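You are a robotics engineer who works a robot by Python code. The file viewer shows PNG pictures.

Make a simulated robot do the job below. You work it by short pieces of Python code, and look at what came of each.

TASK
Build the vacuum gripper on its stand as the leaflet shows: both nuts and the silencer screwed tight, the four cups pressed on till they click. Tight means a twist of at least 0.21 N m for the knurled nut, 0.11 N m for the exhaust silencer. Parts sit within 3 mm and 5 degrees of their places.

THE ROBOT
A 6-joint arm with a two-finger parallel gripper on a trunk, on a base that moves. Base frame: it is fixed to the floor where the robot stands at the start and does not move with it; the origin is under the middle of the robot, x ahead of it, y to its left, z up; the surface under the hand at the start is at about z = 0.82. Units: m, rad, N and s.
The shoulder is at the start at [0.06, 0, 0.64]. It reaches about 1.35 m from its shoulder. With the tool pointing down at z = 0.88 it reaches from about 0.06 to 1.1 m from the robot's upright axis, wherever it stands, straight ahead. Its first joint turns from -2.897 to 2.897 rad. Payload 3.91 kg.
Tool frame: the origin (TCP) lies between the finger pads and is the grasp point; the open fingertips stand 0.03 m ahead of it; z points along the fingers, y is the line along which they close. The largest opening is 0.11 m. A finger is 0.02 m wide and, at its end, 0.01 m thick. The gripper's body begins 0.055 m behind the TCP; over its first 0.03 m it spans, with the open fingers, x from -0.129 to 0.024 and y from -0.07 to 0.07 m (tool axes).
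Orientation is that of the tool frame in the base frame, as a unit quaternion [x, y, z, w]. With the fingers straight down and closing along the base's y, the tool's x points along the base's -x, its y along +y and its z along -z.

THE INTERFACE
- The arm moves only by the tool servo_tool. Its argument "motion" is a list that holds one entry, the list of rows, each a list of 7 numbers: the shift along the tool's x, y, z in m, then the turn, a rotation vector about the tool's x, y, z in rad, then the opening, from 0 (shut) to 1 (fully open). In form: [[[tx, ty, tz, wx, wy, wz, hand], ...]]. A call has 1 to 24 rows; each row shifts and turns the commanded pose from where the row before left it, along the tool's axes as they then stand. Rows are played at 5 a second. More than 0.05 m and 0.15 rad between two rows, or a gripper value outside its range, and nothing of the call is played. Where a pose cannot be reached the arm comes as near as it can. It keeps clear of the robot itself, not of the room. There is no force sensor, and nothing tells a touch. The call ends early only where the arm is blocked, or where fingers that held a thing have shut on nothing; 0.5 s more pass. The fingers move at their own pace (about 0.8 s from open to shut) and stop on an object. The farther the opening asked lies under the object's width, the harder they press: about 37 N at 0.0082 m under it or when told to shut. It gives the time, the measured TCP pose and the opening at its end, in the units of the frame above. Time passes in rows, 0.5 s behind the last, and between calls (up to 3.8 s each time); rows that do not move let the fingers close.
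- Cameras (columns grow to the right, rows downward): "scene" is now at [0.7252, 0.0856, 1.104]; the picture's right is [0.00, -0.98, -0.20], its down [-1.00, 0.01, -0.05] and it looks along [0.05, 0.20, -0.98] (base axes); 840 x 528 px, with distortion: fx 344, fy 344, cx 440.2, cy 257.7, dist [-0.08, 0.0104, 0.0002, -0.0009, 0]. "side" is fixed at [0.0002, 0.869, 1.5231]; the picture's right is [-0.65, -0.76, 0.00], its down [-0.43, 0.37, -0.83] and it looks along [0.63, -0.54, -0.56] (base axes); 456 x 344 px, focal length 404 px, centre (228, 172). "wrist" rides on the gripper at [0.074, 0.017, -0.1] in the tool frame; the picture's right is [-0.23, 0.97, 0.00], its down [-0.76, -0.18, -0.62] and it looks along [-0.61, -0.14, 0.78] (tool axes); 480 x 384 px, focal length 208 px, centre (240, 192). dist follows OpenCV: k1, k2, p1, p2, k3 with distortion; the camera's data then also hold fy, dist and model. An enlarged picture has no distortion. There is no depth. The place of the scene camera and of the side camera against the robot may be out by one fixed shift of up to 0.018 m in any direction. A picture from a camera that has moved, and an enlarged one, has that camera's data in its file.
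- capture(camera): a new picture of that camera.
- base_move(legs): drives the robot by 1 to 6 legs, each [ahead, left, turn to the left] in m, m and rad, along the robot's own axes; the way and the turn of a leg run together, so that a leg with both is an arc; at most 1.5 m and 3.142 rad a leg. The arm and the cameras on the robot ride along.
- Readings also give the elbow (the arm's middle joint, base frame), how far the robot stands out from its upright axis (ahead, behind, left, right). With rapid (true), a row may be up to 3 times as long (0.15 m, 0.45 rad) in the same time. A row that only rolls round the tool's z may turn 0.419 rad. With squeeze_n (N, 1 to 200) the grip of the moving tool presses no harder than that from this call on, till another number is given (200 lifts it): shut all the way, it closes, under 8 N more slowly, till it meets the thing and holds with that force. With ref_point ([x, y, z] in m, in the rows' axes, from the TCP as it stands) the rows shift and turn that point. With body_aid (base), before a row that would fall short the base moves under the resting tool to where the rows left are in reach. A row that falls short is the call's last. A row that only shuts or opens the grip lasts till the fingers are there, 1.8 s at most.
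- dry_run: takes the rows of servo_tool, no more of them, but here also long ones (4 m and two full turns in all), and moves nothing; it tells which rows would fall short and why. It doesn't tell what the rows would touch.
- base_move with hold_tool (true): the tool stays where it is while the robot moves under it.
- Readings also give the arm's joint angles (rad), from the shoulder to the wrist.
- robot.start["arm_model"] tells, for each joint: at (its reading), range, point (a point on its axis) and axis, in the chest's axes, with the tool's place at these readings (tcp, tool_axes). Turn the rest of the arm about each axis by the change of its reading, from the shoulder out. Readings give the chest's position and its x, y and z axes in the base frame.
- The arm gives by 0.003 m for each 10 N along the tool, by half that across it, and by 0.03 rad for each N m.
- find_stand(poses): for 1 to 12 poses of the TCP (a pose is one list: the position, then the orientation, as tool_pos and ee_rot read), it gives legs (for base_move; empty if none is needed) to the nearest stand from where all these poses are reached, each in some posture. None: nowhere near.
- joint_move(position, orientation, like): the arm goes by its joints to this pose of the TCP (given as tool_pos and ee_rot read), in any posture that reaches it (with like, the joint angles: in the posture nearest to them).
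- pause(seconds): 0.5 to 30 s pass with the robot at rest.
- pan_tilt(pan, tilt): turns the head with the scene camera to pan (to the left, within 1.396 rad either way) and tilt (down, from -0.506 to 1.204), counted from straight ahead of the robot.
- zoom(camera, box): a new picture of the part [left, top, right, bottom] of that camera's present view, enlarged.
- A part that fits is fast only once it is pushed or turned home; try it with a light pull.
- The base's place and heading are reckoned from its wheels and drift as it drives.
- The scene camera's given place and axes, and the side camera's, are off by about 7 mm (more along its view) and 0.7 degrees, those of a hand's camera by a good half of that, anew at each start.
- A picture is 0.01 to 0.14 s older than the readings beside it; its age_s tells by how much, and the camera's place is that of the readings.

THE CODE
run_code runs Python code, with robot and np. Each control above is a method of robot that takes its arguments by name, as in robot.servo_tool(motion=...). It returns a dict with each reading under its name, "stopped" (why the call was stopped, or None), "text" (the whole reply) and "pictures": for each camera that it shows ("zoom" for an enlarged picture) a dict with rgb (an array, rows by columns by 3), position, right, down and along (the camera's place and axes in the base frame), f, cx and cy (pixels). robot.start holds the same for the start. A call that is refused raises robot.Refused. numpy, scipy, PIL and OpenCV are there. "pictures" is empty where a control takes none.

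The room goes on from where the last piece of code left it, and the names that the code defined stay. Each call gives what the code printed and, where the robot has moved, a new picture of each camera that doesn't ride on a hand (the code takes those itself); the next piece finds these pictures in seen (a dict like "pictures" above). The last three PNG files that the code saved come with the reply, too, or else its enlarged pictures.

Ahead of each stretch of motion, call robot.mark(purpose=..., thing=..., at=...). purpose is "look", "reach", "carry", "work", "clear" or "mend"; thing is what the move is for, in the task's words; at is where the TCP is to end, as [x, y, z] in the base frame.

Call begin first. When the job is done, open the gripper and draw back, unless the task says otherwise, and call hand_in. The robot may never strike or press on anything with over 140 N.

Request:
begin()

```text
The code runs in /workdir/runs/start0.
time: 0.0
tool_pos: [0.6084, 0.0617, 1.0862]
ee_rot: [0.0, 1.0, 0.0, 0.0]
width: 0.1099
joint angles: [-0.113, -0.073, 0.0, 1.62, 0.0, 1.592, 0.113]
elbow: [0.0657, 0.0017, 1.2354]
robot x, y, heading: [0.0012, -0.0019, 0.001]
stands out: [0.74, 0.305, 0.305, 0.305]
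chest position: [0.0609, 0.0, 0.6393]
chest axes: [[1.0, 0.0, -0.0027], [0.0, 1.0, -0.0002], [0.0027, 0.0002, 1.0]]
head pan, tilt: [0.202, -0.056]
at 0 s; pictures: scene, side
```

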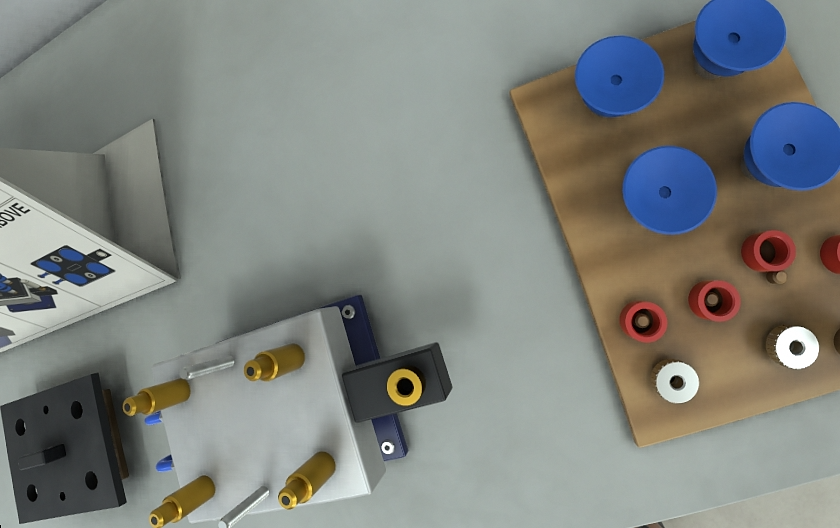

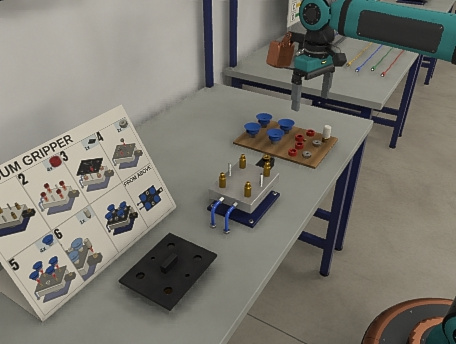

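```python
import json
print(robot.start.keys())
for k,v in robot.start.items():
    if k!='pictures': print(k, v)
for k,v in robot.start['pictures'].items():
    print(k,{a:b for a,b in v.items() if a!='rgb'})
from PIL import Image
r=robot.zoom(camera='side',box=[0,95,180,330])
print(r['text'])
p=r['pictures']['zoom'];print(p['rgb'].shape)
Image.fromarray(p['rgb']).save('leaf.png')
```

```text
dict_keys(['stopped', 'text', 'time', 'tool_pos', 'ee_rot', 'width', 'joint angles', 'elbow', 'robot x, y, heading', 'stands out', 'chest position', 'chest axes', 'head pan, tilt', 'pictures', 'arm_model'])
stopped None
text time: 0.0
tool_pos: [0.6084, 0.0617, 1.0862]
ee_rot: [0.0, 1.0, 0.0, 0.0]
width: 0.1099
joint angles: [-0.113, -0.073, 0.0, 1.62, 0.0, 1.592, 0.113]
elbow: [0.0657, 0.0017, 1.2354]
robot x, y, heading: [0.0012, -0.0019, 0.001]
stands out: [0.74, 0.305, 0.305, 0.305]
chest position: [0.0609, 0.0, 0.6393]
chest axes: [[1.0, 0.0, -0.0027], [0.0, 1.0, -0.0002], [0.0027, 0.0002, 1.0]]
head pan, tilt: [0.202, -0.056]
time 0.0
tool_pos [0.6084, 0.0617, 1.0862]
ee_rot [0.0, 1.0, 0.0, 0.0]
width 0.1099
joint angles [-0.113, -0.073, 0.0, 1.62, 0.0, 1.592, 0.113]
elbow [0.0657, 0.0017, 1.2354]
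robot x, y, heading [0.0012, -0.0019, 0.001]
stands out [0.74, 0.305, 0.305, 0.305]
chest position [0.0609, 0.0, 0.6393]
chest axes [[1.0, 0.0, -0.0027], [0.0, 1.0, -0.0002], [0.0027, 0.0002, 1.0]]
head pan, tilt [0.202, -0.056]
arm_model {'at': [-0.1138, -0.07261, 0.0, 1.62019, -0.00035, 1.59244, 0.11362], 'range': [[-2.86234, 2.86234], [-1.46608, 2.05949], [0.0, 0.0], [0.03491, 2.56563], [-2.86234, 2.86234], [-2.00713, 2.00713], [-3.00197, 3.00197]], 'point': [[-0.0013, -0.0001, -0.1493], [-0.0017, -0.0001, 0.0007], [-0.015, -0.0016, 0.178], [-0.0002, 0.0001, 0.5953], [0.1725, 0.0198, 0.6461], [0.5421, 0.0621, 0.6557], [0.5424, 0.0621, 0.5857]], 'axis': [[0.0027, 0.0002, -1.0], [-0.1135, 0.9935, -0.0001], [0.0, 0.0, 0.0], [-0.1135, 0.9935, -0.0001], [0.9932, 0.1134, 0.026], [-0.1135, 0.9935, -0.0005], [0.0045, 0.0, -1.0]], 'slides': [False, False, False, False, False, False, False], 'tcp': [0.543, 0.0621, 0.4507], 'tool_axes': [[-1.0, -0.0002, -0.0045], [-0.0002, 1.0, 0.0], [0.0045, 0.0, -1.0]]}
scene {'position': array([0.7252, 0.0856, 1.104 ]), 'right': array([ 0.    , -0.9796, -0.2011]), 'down': array([-0.9985,  0.011 , -0.0536]), 'along': array([ 0.0547,  0.2008, -0.9781]), 'f': 344.0, 'cx': 440.2, 'cy': 257.7, 'fy': 344.0, 'dist': array([-0.08  ,  0.0104,  0.0002, -0.0009,  0.    ]), 'model': 'radial', 'age_s': 0.093}
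wrist {'position': array([0.5359, 0.0799, 1.1865]), 'right': array([2.275e-01, 9.738e-01, 9.000e-04]), 'down': array([ 0.762 , -0.1786,  0.6225]), 'along': array([ 0.6064, -0.1409, -0.7826]), 'f': 207.9, 'cx': 240.0, 'cy': 192.0, 'age_s': 0.093}
side {'position': array([2.0000e-04, 8.6900e-01, 1.5231e+00]), 'right': array([-0.6516, -0.7586,  0.    ]), 'down': array([-0.4276,  0.3673, -0.826 ]), 'along': array([ 0.6266, -0.5382, -0.5637]), 'f': 403.9, 'cx': 228.0, 'cy': 172.0, 'age_s': 0.116}
1.46 times; it has an f, cx and cy of its own
(344, 456, 3)
at 0 s; pictures: leaf.png
```

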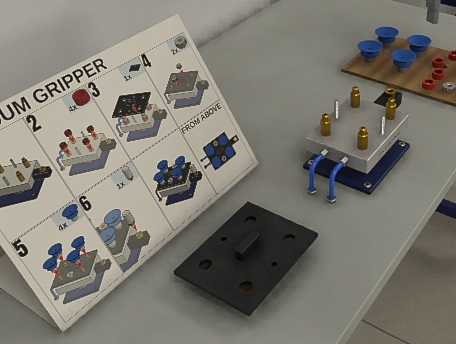

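```python
def zoom(cam,box,name=None,scale=1):
    r=robot.zoom(camera=cam,box=list(map(float,box)))
    p=r['pictures']['zoom']
    if name:
        im=Image.fromarray(p['rgb'])
        if scale!=1: im=im.resize((int(im.width*scale),int(im.height*scale)),Image.LANCZOS)
        im.save(name)
    return p
def mont(ps,name,cols=2,scale=1):
    ims=[Image.fromarray(p['rgb'] if isinstance(p,dict) else p) for p in ps]
    w=max(i.width for i in ims);h=max(i.height for i in ims)
    rows=(len(ims)+cols-1)//cols
    M=Image.new('RGB',(w*cols,h*rows))
    for k,i in enumerate(ims): M.paste(i,((k%cols)*w,(k//cols)*h))
    if scale!=1: M=M.resize((int(M.width*scale),int(M.height*scale)),Image.LANCZOS)
    M.save(name)
ps=[zoom('side',b) for b in ([0,160,88,245],[20,145,108,225],[60,125,140,200],[95,105,170,180])]
mont(ps,'l1.png',scale=1.6)
ps=[zoom('side',b) for b in ([0,220,100,310],[45,200,135,285],[85,175,165,250],[110,155,185,225])]
mont(ps,'l2.png',scale=1.6)
Image.fromarray(robot.start['pictures']['wrist']['rgb']).resize((960,768),Image.LANCZOS).save('w.png')
```

```text
at 0 s; pictures: l1.png, l2.png, w.png
```

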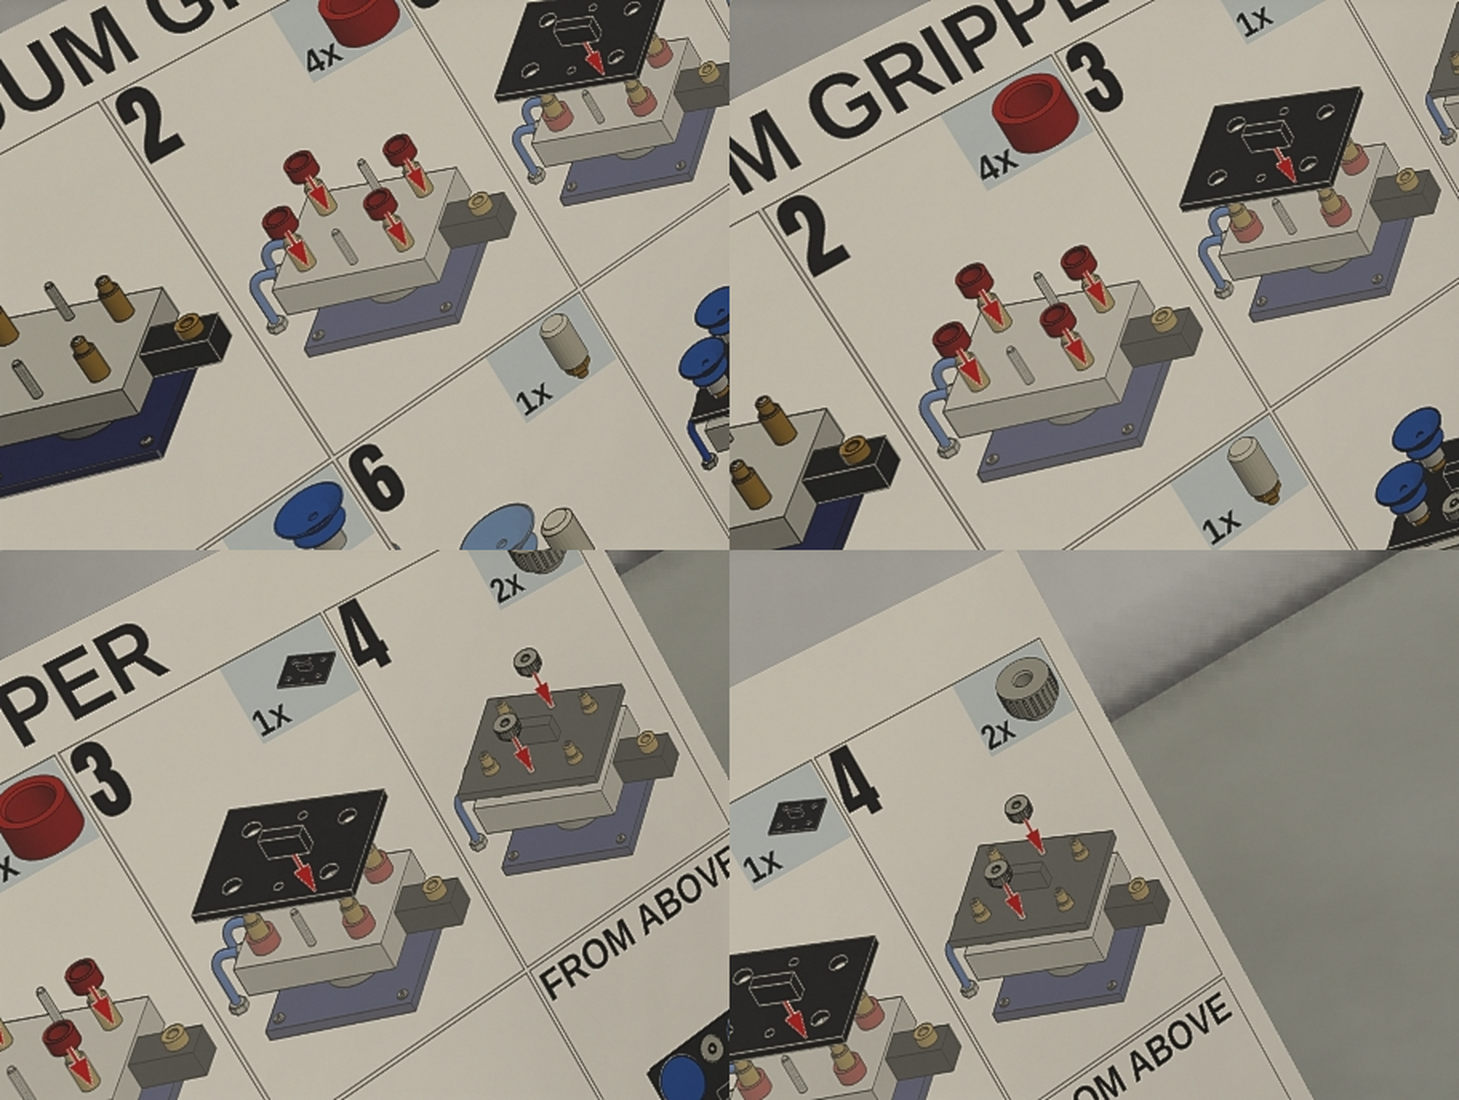

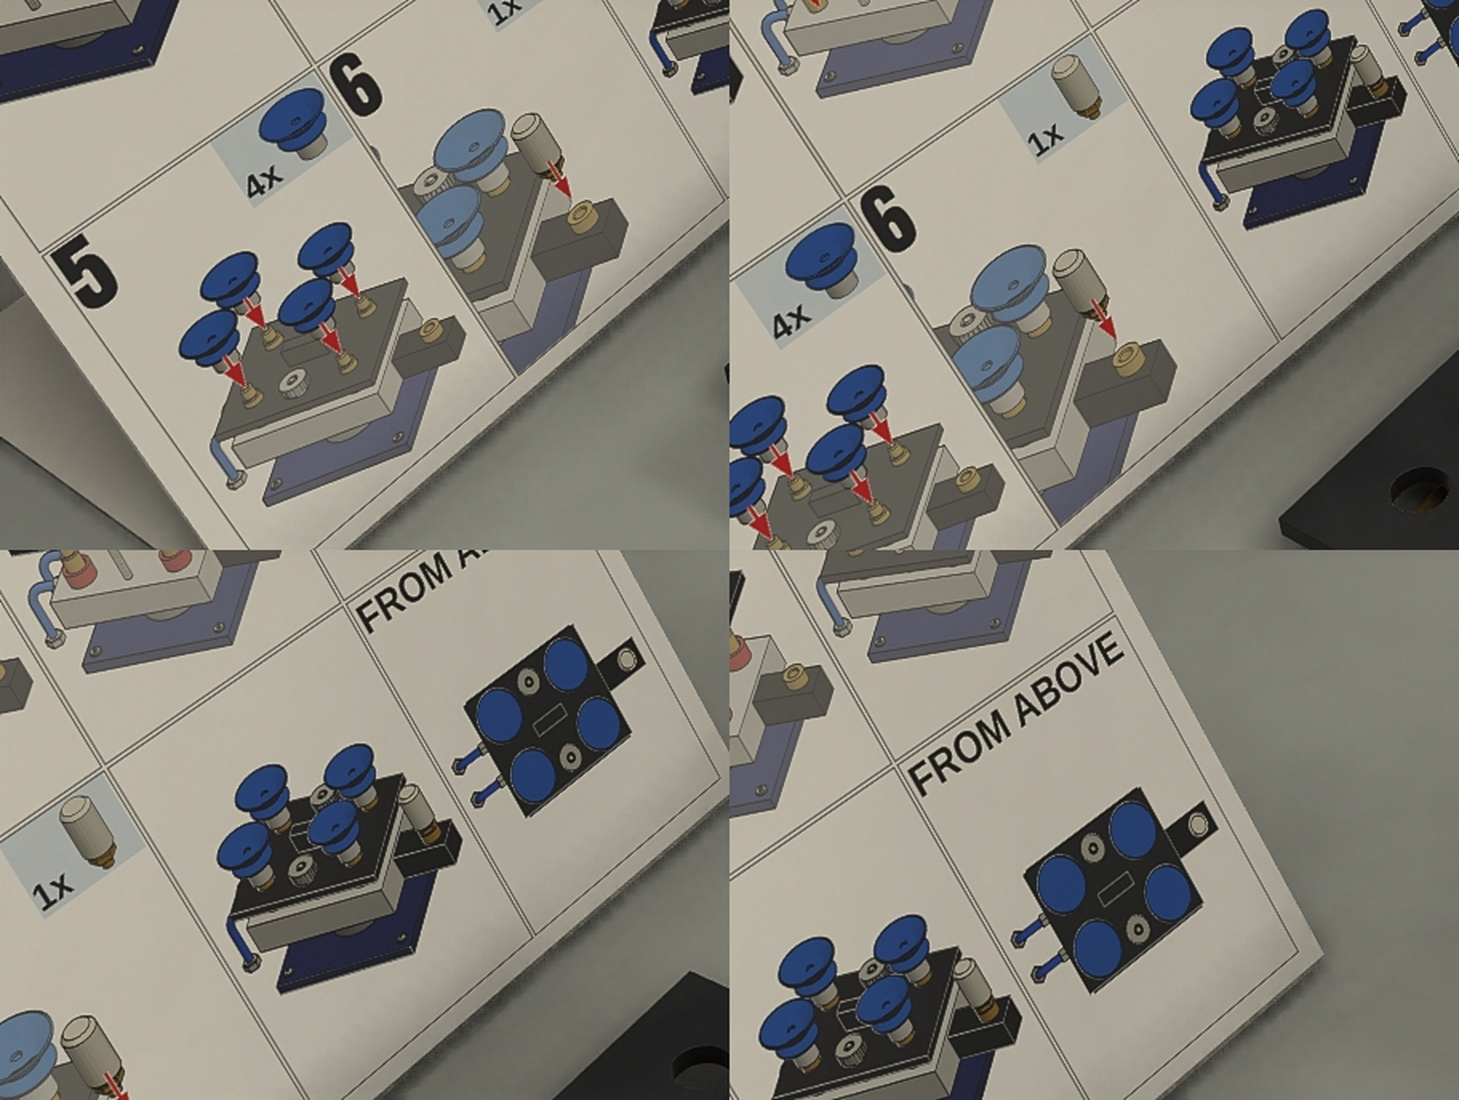

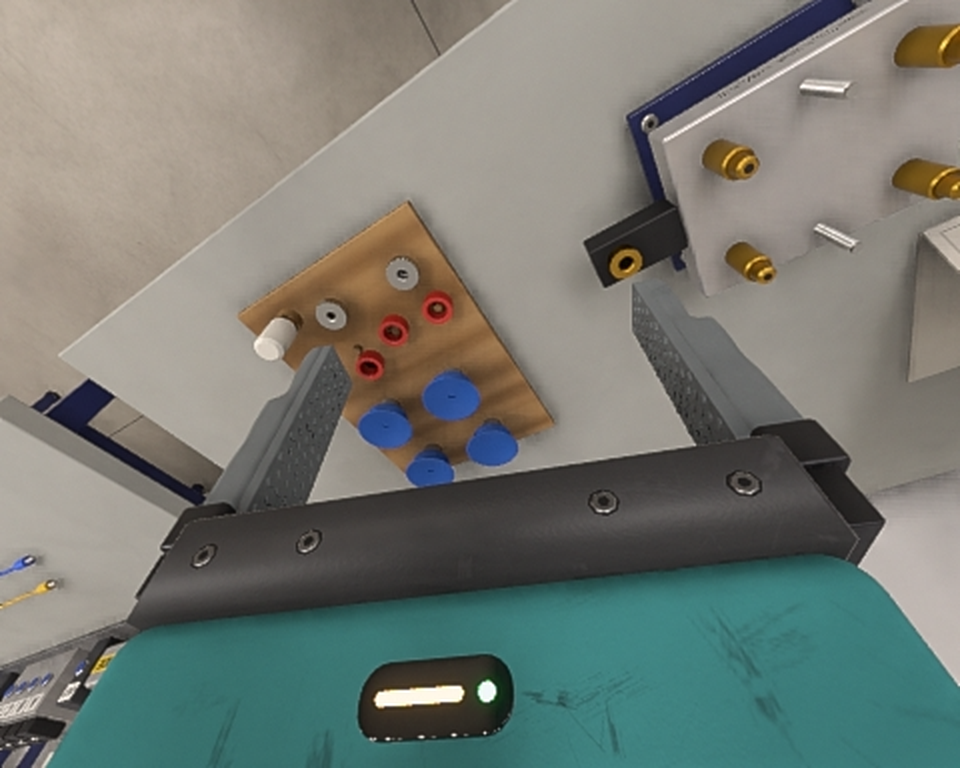

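```python
ps=[zoom('side',b) for b in ([250,0,390,115],[230,100,345,180],[195,145,295,235],[110,225,225,315])]
mont(ps,'a.png',scale=1.6)
ps=[zoom('side',b) for b in ([270,115,346,172],[230,105,306,162],[212,150,288,207],[205,175,281,232])]
mont(ps,'b.png',scale=1.6)
ps=[zoom('scene',b) for b in ([600,215,840,420],[560,0,840,240],[100,290,460,528],[0,350,200,528])]
mont(ps,'c.png',scale=1)
```

```text
at 0 s; pictures: a.png, b.png, c.png
```

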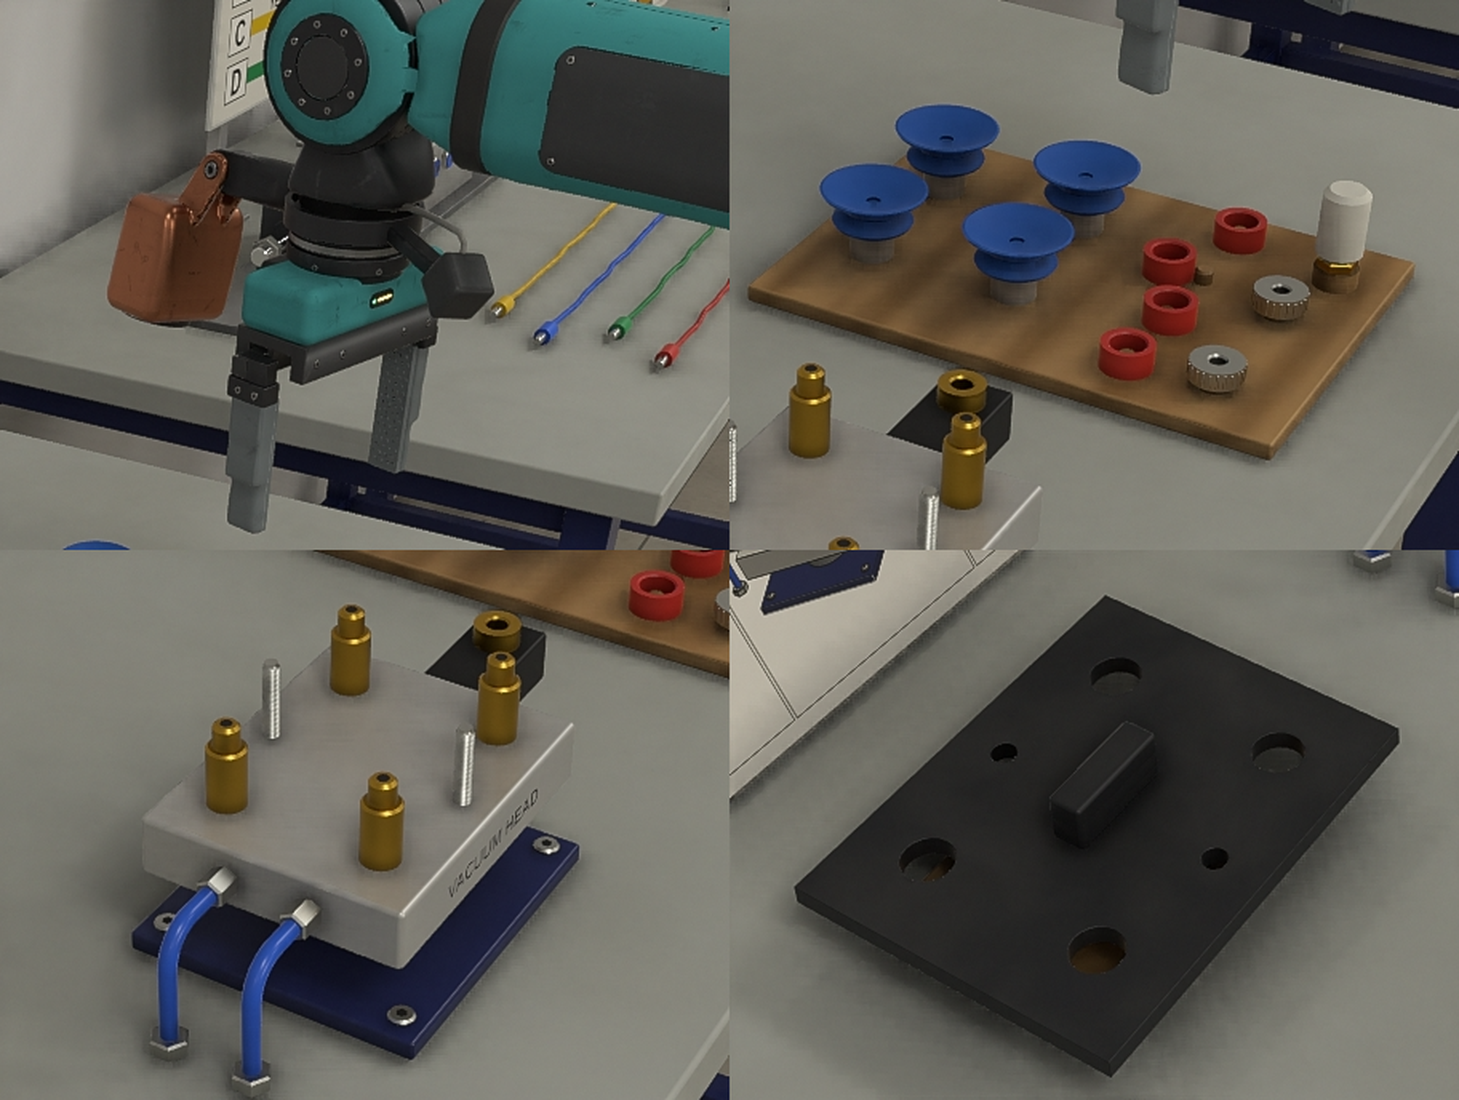

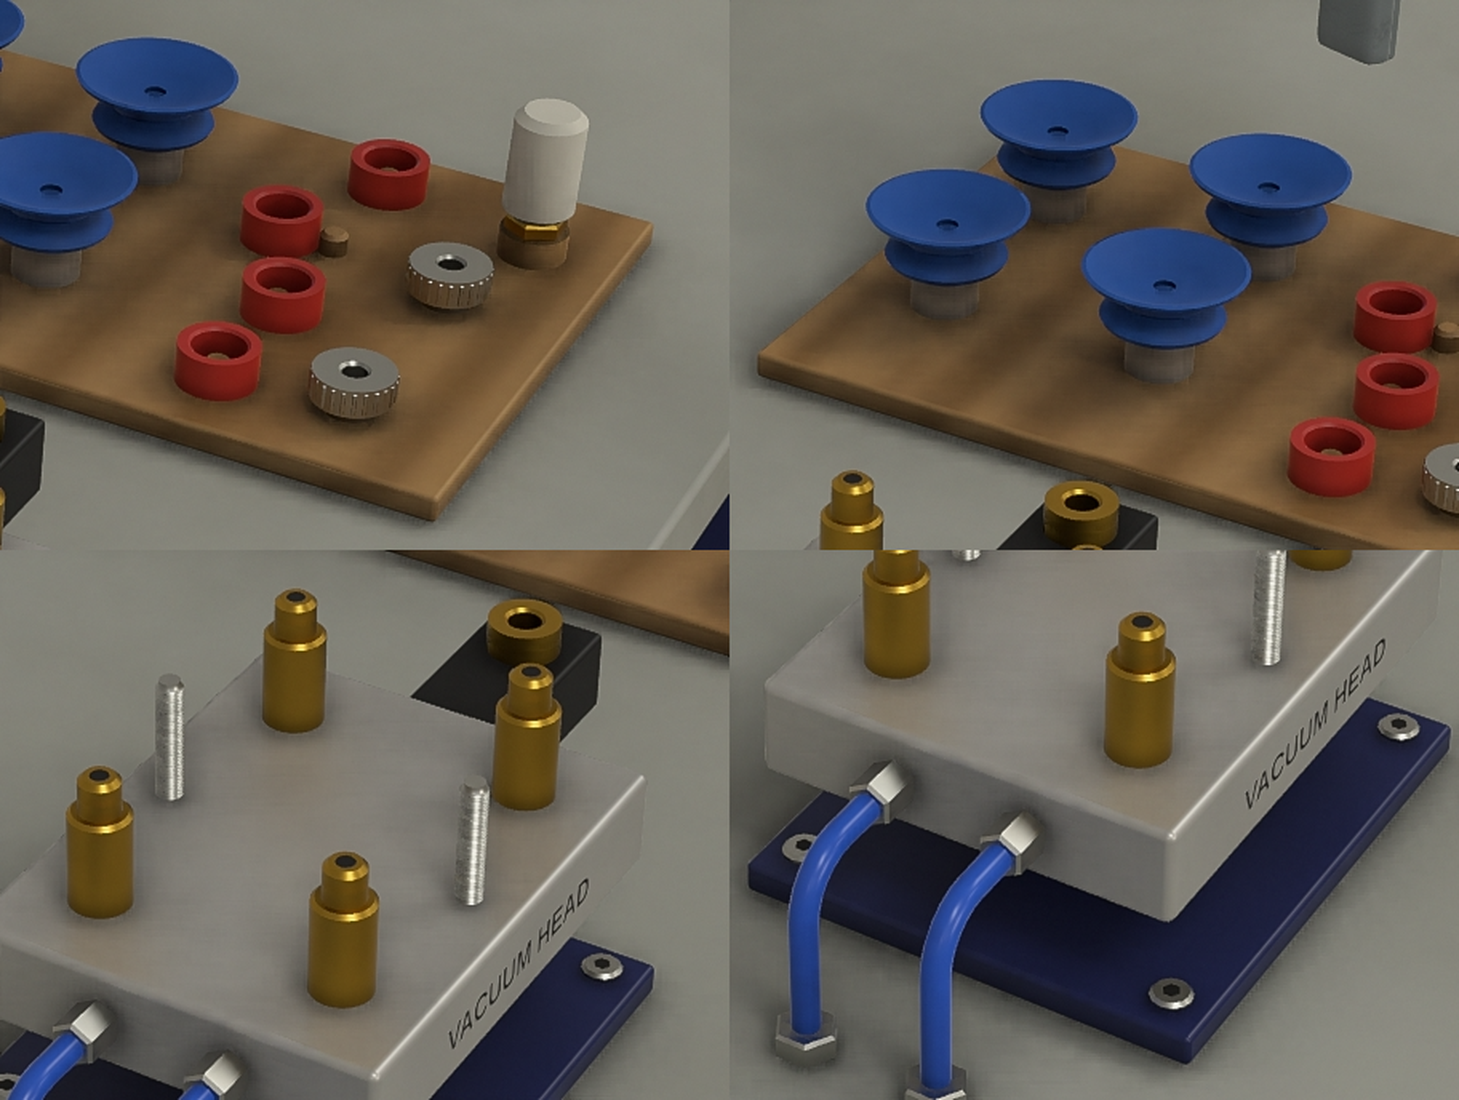

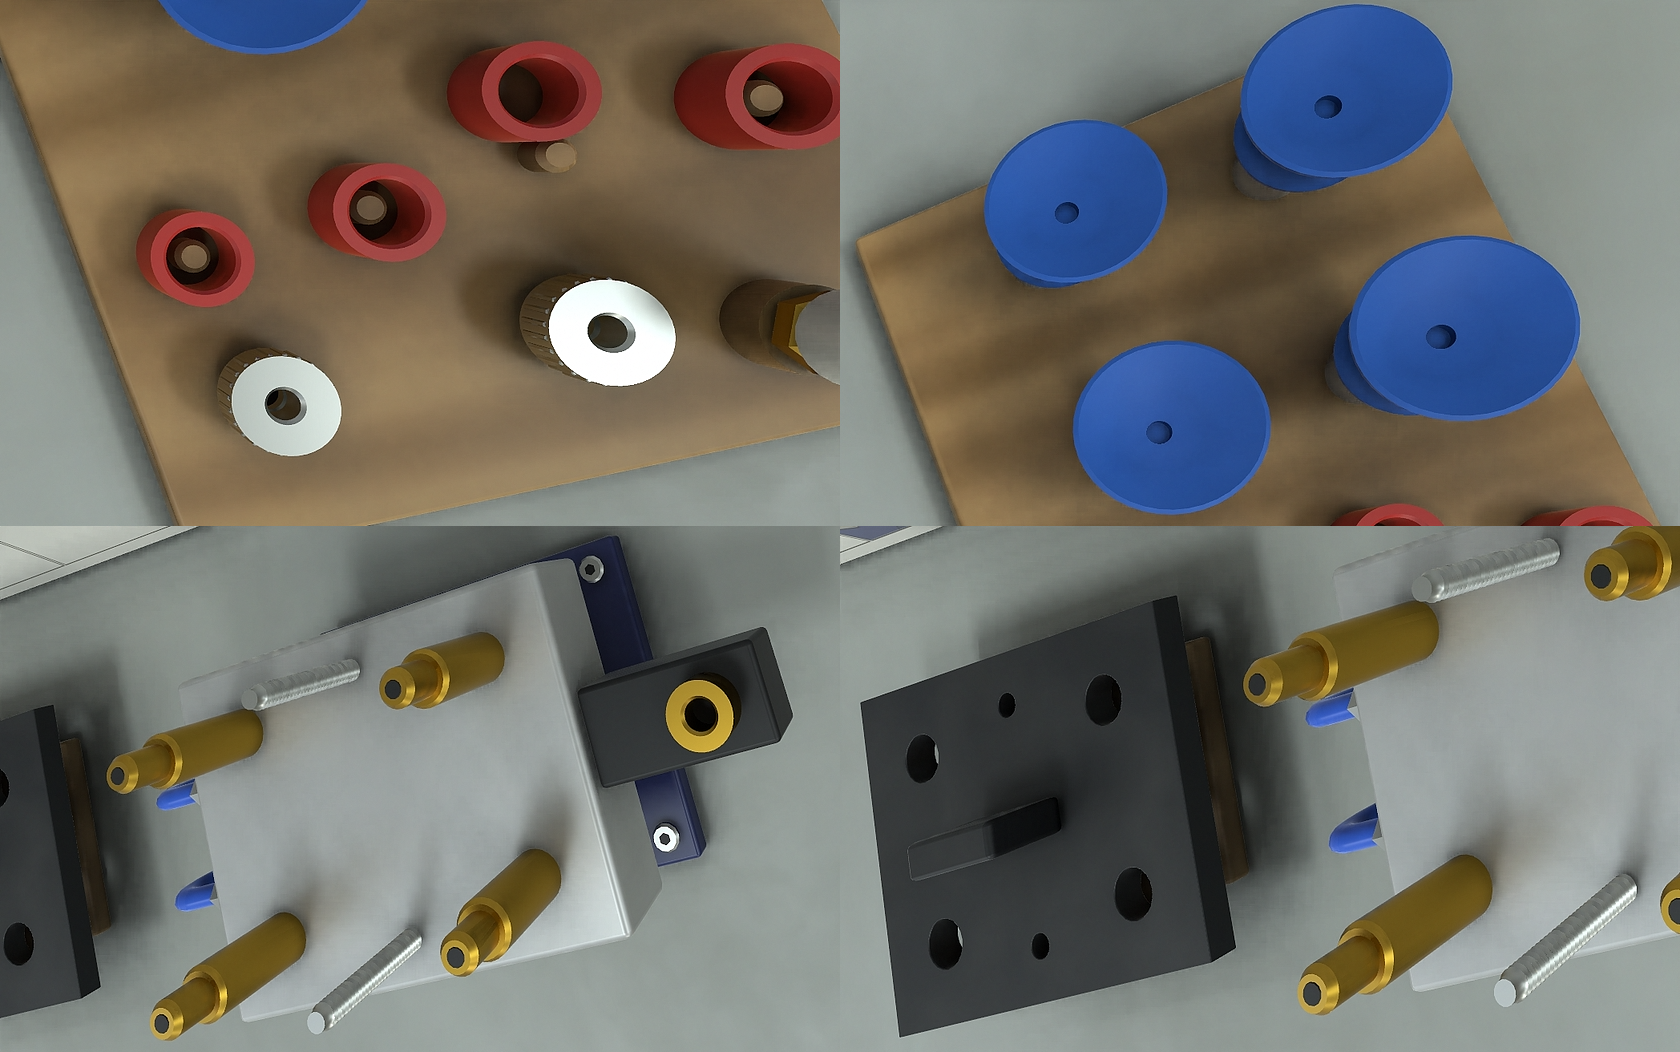

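```python
import cv2
from scipy.spatial.transform import Rotation as Rot
from scipy.optimize import least_squares
np.set_printoptions(precision=4,suppress=True,linewidth=160)
def camR(p): return np.array([p['right'],p['down'],p['along']],float).T
def ray(p,uv):
    u,v=uv
    if 'dist' in p and p.get('dist') is not None and np.any(p['dist']):
        K=np.array([[p['f'],0,p['cx']],[0,p.get('fy',p['f']),p['cy']],[0,0,1]])
        x,y=cv2.undistortPointsIter(np.array([[[u,v]]],float),K,np.array(p['dist']),None,None,(3,50,1e-10))[0,0]
    else: x,y=(u-p['cx'])/p['f'],(v-p['cy'])/p['f']
    d=camR(p)@np.array([x,y,1]);return np.array(p['position']),d/np.linalg.norm(d)
def proj(p,X):
    X=np.atleast_2d(X);c=(X-p['position'])@camR(p)
    x=c[:,0]/c[:,2];y=c[:,1]/c[:,2]
    if p.get('dist') is not None:
        k1,k2,p1,p2,k3=p['dist'];r2=x*x+y*y;s=1+k1*r2+k2*r2*r2+k3*r2**3
        x,y=x*s+2*p1*x*y+p2*(r2+2*x*x),y*s+p1*(r2+2*y*y)+2*p2*x*y
    return np.c_[p['f']*x+p['cx'],p['f']*y+p['cy']]
def tri(obs):
    A=np.zeros((3,3));b=np.zeros(3);rs=[ray(p,uv) for p,uv in obs]
    for o,d in rs:
        M=np.eye(3)-np.outer(d,d);A+=M;b+=M@o
    X=np.linalg.solve(A,b)
    return X,[round(float(np.linalg.norm(np.cross(X-o,d))),4) for o,d in rs]
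def onz(p,uv,z):
    o,d=ray(p,uv);return o+d*(z-o[2])/d[2]
S0=robot.start['pictures']['scene'];W0=robot.start['pictures']['wrist'];D0=robot.start['pictures']['side']
z=zoom('scene',[600,215,840,420]);print({a:b for a,b in z.items() if a!='rgb'})
z=zoom('side',[270,115,346,172]);print({a:b for a,b in z.items() if a!='rgb'})
def sd(box,uv): # from montage tile px
    return (box[0]+uv[0]/1.6/6,(box[1]+box[3])/2+(uv[1]/1.6-172)/6)
b1=[270,115,346,172];b2=[230,105,306,162];b3=[212,150,288,207]
pts={
'sp1':[(646,322),(437/2,308/2),sd(b1,(219,343))],
'sp2':[(719,301),(394/2,331/2),sd(b1,(284,278))],
'sp3':[(775,250),(370/2,366/2),sd(b1,(283,205))],
'n1':[(677,383),(402/2,274/2),sd(b1,(355,369))],
'n2':[(797,348),(331/2,315/2),sd(b1,(451,262))],
'c1':[(665,192),(451/2,397/2),sd(b2,(1164-730,286))],
'c2':[(616,80),(492/2,446/2),sd(b2,(947-730,225))],
'c3':[(789,150),(386/2,427/2),sd(b2,(1268-730,187))],
'c4':[(734,38),(430/2,471/2),sd(b2,(1057-730,131))],
'port':[(404,387),(625/2,263/2),sd(b3,(525,619-550))],
'pA':[(250,372),(767/2,272/2),sd(b3,(296,597-550))],
'pB':[(285,501),(747/2,167/2),sd(b3,(531,671-550))],
}
P0={}
for k,(a,b,c) in pts.items():
    X,e=tri([(S0,a),(W0,b),(D0,c)]);P0[k]=X;print(k,X,e,tri([(S0,a),(W0,b)])[0],tri([(S0,a),(D0,c)])[0])
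print(proj(D0,S0['position']),proj(D0,W0['position']),proj(D0,robot.start['tool_pos']))
```

```text
{'position': array([0.7252, 0.0856, 1.104 ]), 'right': array([ 0.    , -0.9796, -0.2011]), 'down': array([-0.9985,  0.011 , -0.0536]), 'along': array([ 0.0547,  0.2008, -0.9781]), 'f': 776.8, 'cx': -279.4, 'cy': 108.5, 'age_s': 0.093}
{'position': array([0.0002, 0.869 , 1.5231]), 'right': array([-0.6516, -0.7586,  0.    ]), 'down': array([-0.4276,  0.3673, -0.826 ]), 'along': array([ 0.6266, -0.5382, -0.5637]), 'f': 2423.6, 'cx': -252.0, 'cy': 343.0, 'age_s': 0.116}
sp1 [0.6959 0.0012 0.8608] [0.0036, 0.003, 0.0014] [0.6953 0.0025 0.8664] [ 0.696  -0.0017  0.8587]
sp2 [ 0.7088 -0.0437  0.8626] [0.0035, 0.0036, 0.0017] [ 0.7085 -0.0415  0.8675] [ 0.7094 -0.0481  0.8597]
sp3 [ 0.7404 -0.0792  0.8639] [0.0031, 0.0032, 0.0015] [ 0.74   -0.0771  0.8675] [ 0.7418 -0.0842  0.8608]
n1 [ 0.6569 -0.0179  0.8621] [0.0032, 0.0043, 0.0027] [ 0.6578 -0.0151  0.8699] [ 0.6558 -0.0214  0.8594]
n2 [ 0.6791 -0.0917  0.8635] [0.0025, 0.0043, 0.0032] [ 0.6798 -0.0875  0.8692] [ 0.6787 -0.0968  0.8605]
c1 [ 0.7788 -0.006   0.8812] [0.0037, 0.0023, 0.0028] [ 0.7737 -0.0037  0.8916] [ 0.7788 -0.0075  0.8789]
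c2 [0.8573 0.018  0.8787] [0.0057, 0.002, 0.0044] [0.8422 0.021  0.8959] [0.8573 0.0174 0.877 ]
c3 [ 0.8    -0.0789  0.8852] [0.0017, 0.0013, 0.0016] [ 0.7973 -0.0766  0.8902] [ 0.8001 -0.0799  0.8838]
c4 [ 0.8779 -0.0562  0.8828] [0.0042, 0.0014, 0.0042] [ 0.8679 -0.0523  0.8923] [ 0.8759 -0.054   0.8842]
port [0.665  0.1497 0.9125] [0.0049, 0.0029, 0.003] [0.6638 0.1466 0.9198] [0.6637 0.1492 0.911 ]
pA [0.6772 0.2282 0.9436] [0.0056, 0.0014, 0.0048] [0.6745 0.2227 0.9487] [0.6762 0.229  0.9432]
pB [0.6101 0.2048 0.945 ] [0.005, 0.0031, 0.0034] [0.6104 0.1999 0.9518] [0.6078 0.2055 0.9439]
[[272.2619  80.6356]] [[334.0861  69.6034]] [[310.203   97.5589]]
at 0 s; pictures: 023_zoom.png, 024_zoom.png
```

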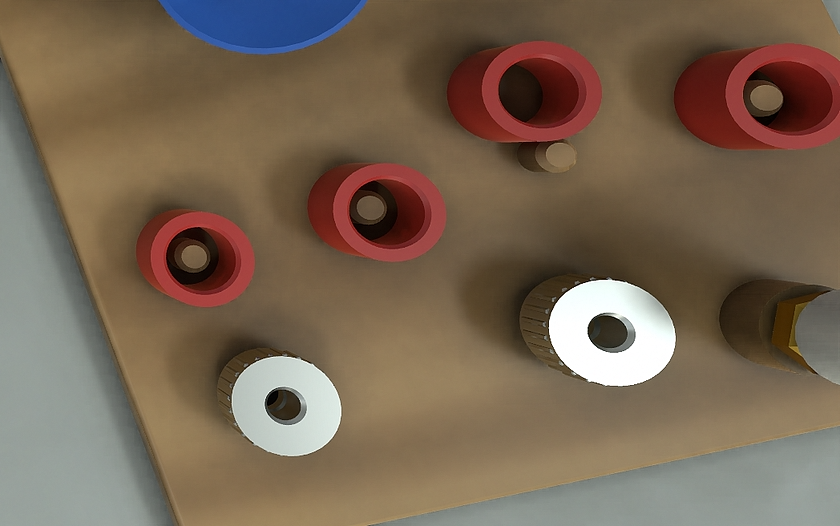

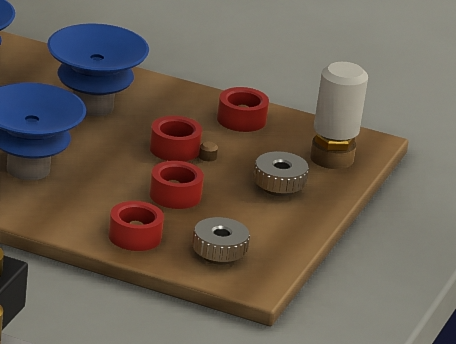

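```python
import time,os,glob
SZ={'scene':(840,528),'wrist':(480,384),'side':(456,344)}
def cap(cam):
    r=robot.capture(camera=cam);return r['pictures'][cam]
def look(cam,full,X,size,maxs=6):
    # zoom on 3D point; size = field height in m
    uv=proj(full,X)[0];dep=(np.array(X)-full['position'])@full['along']
    W,H=SZ[cam];dist=np.linalg.norm(np.array(X)-full['position'])
    h=max(H/maxs,size*full['f']/dep*(dist/dep)**0.5);h=min(h,H);w=h*W/H
    l=np.clip(uv[0]-w/2,0,W-w);t=np.clip(uv[1]-h/2,0,H-h)
    p=zoom(cam,[l,t,l+w,t+h]);p['cam']=cam
    return p
t=time.time()
ps=[look('scene',S0,P0[k],0.04) for k in ['sp1','n1','port','pA']]
print(time.time()-t)
mont(ps,'a.png')
ps=[look('wrist',W0,P0[k],0.04) for k in ['sp1','n1','port','pA','pB','c1']]
mont(ps,'b.png',cols=3)
T=np.array(robot.start['tool_pos'])
ps=[look('wrist',W0,T+[0,s*0.055,-0.02],0.05) for s in (-1,1)]+[look('side',D0,T+[0,s*0.055,0.01],0.05) for s in (-1,1)]
mont(ps,'c.png',cols=2,scale=1.6)
```

```text
2.7116589546203613
at 0 s; pictures: a.png, b.png, c.png
```

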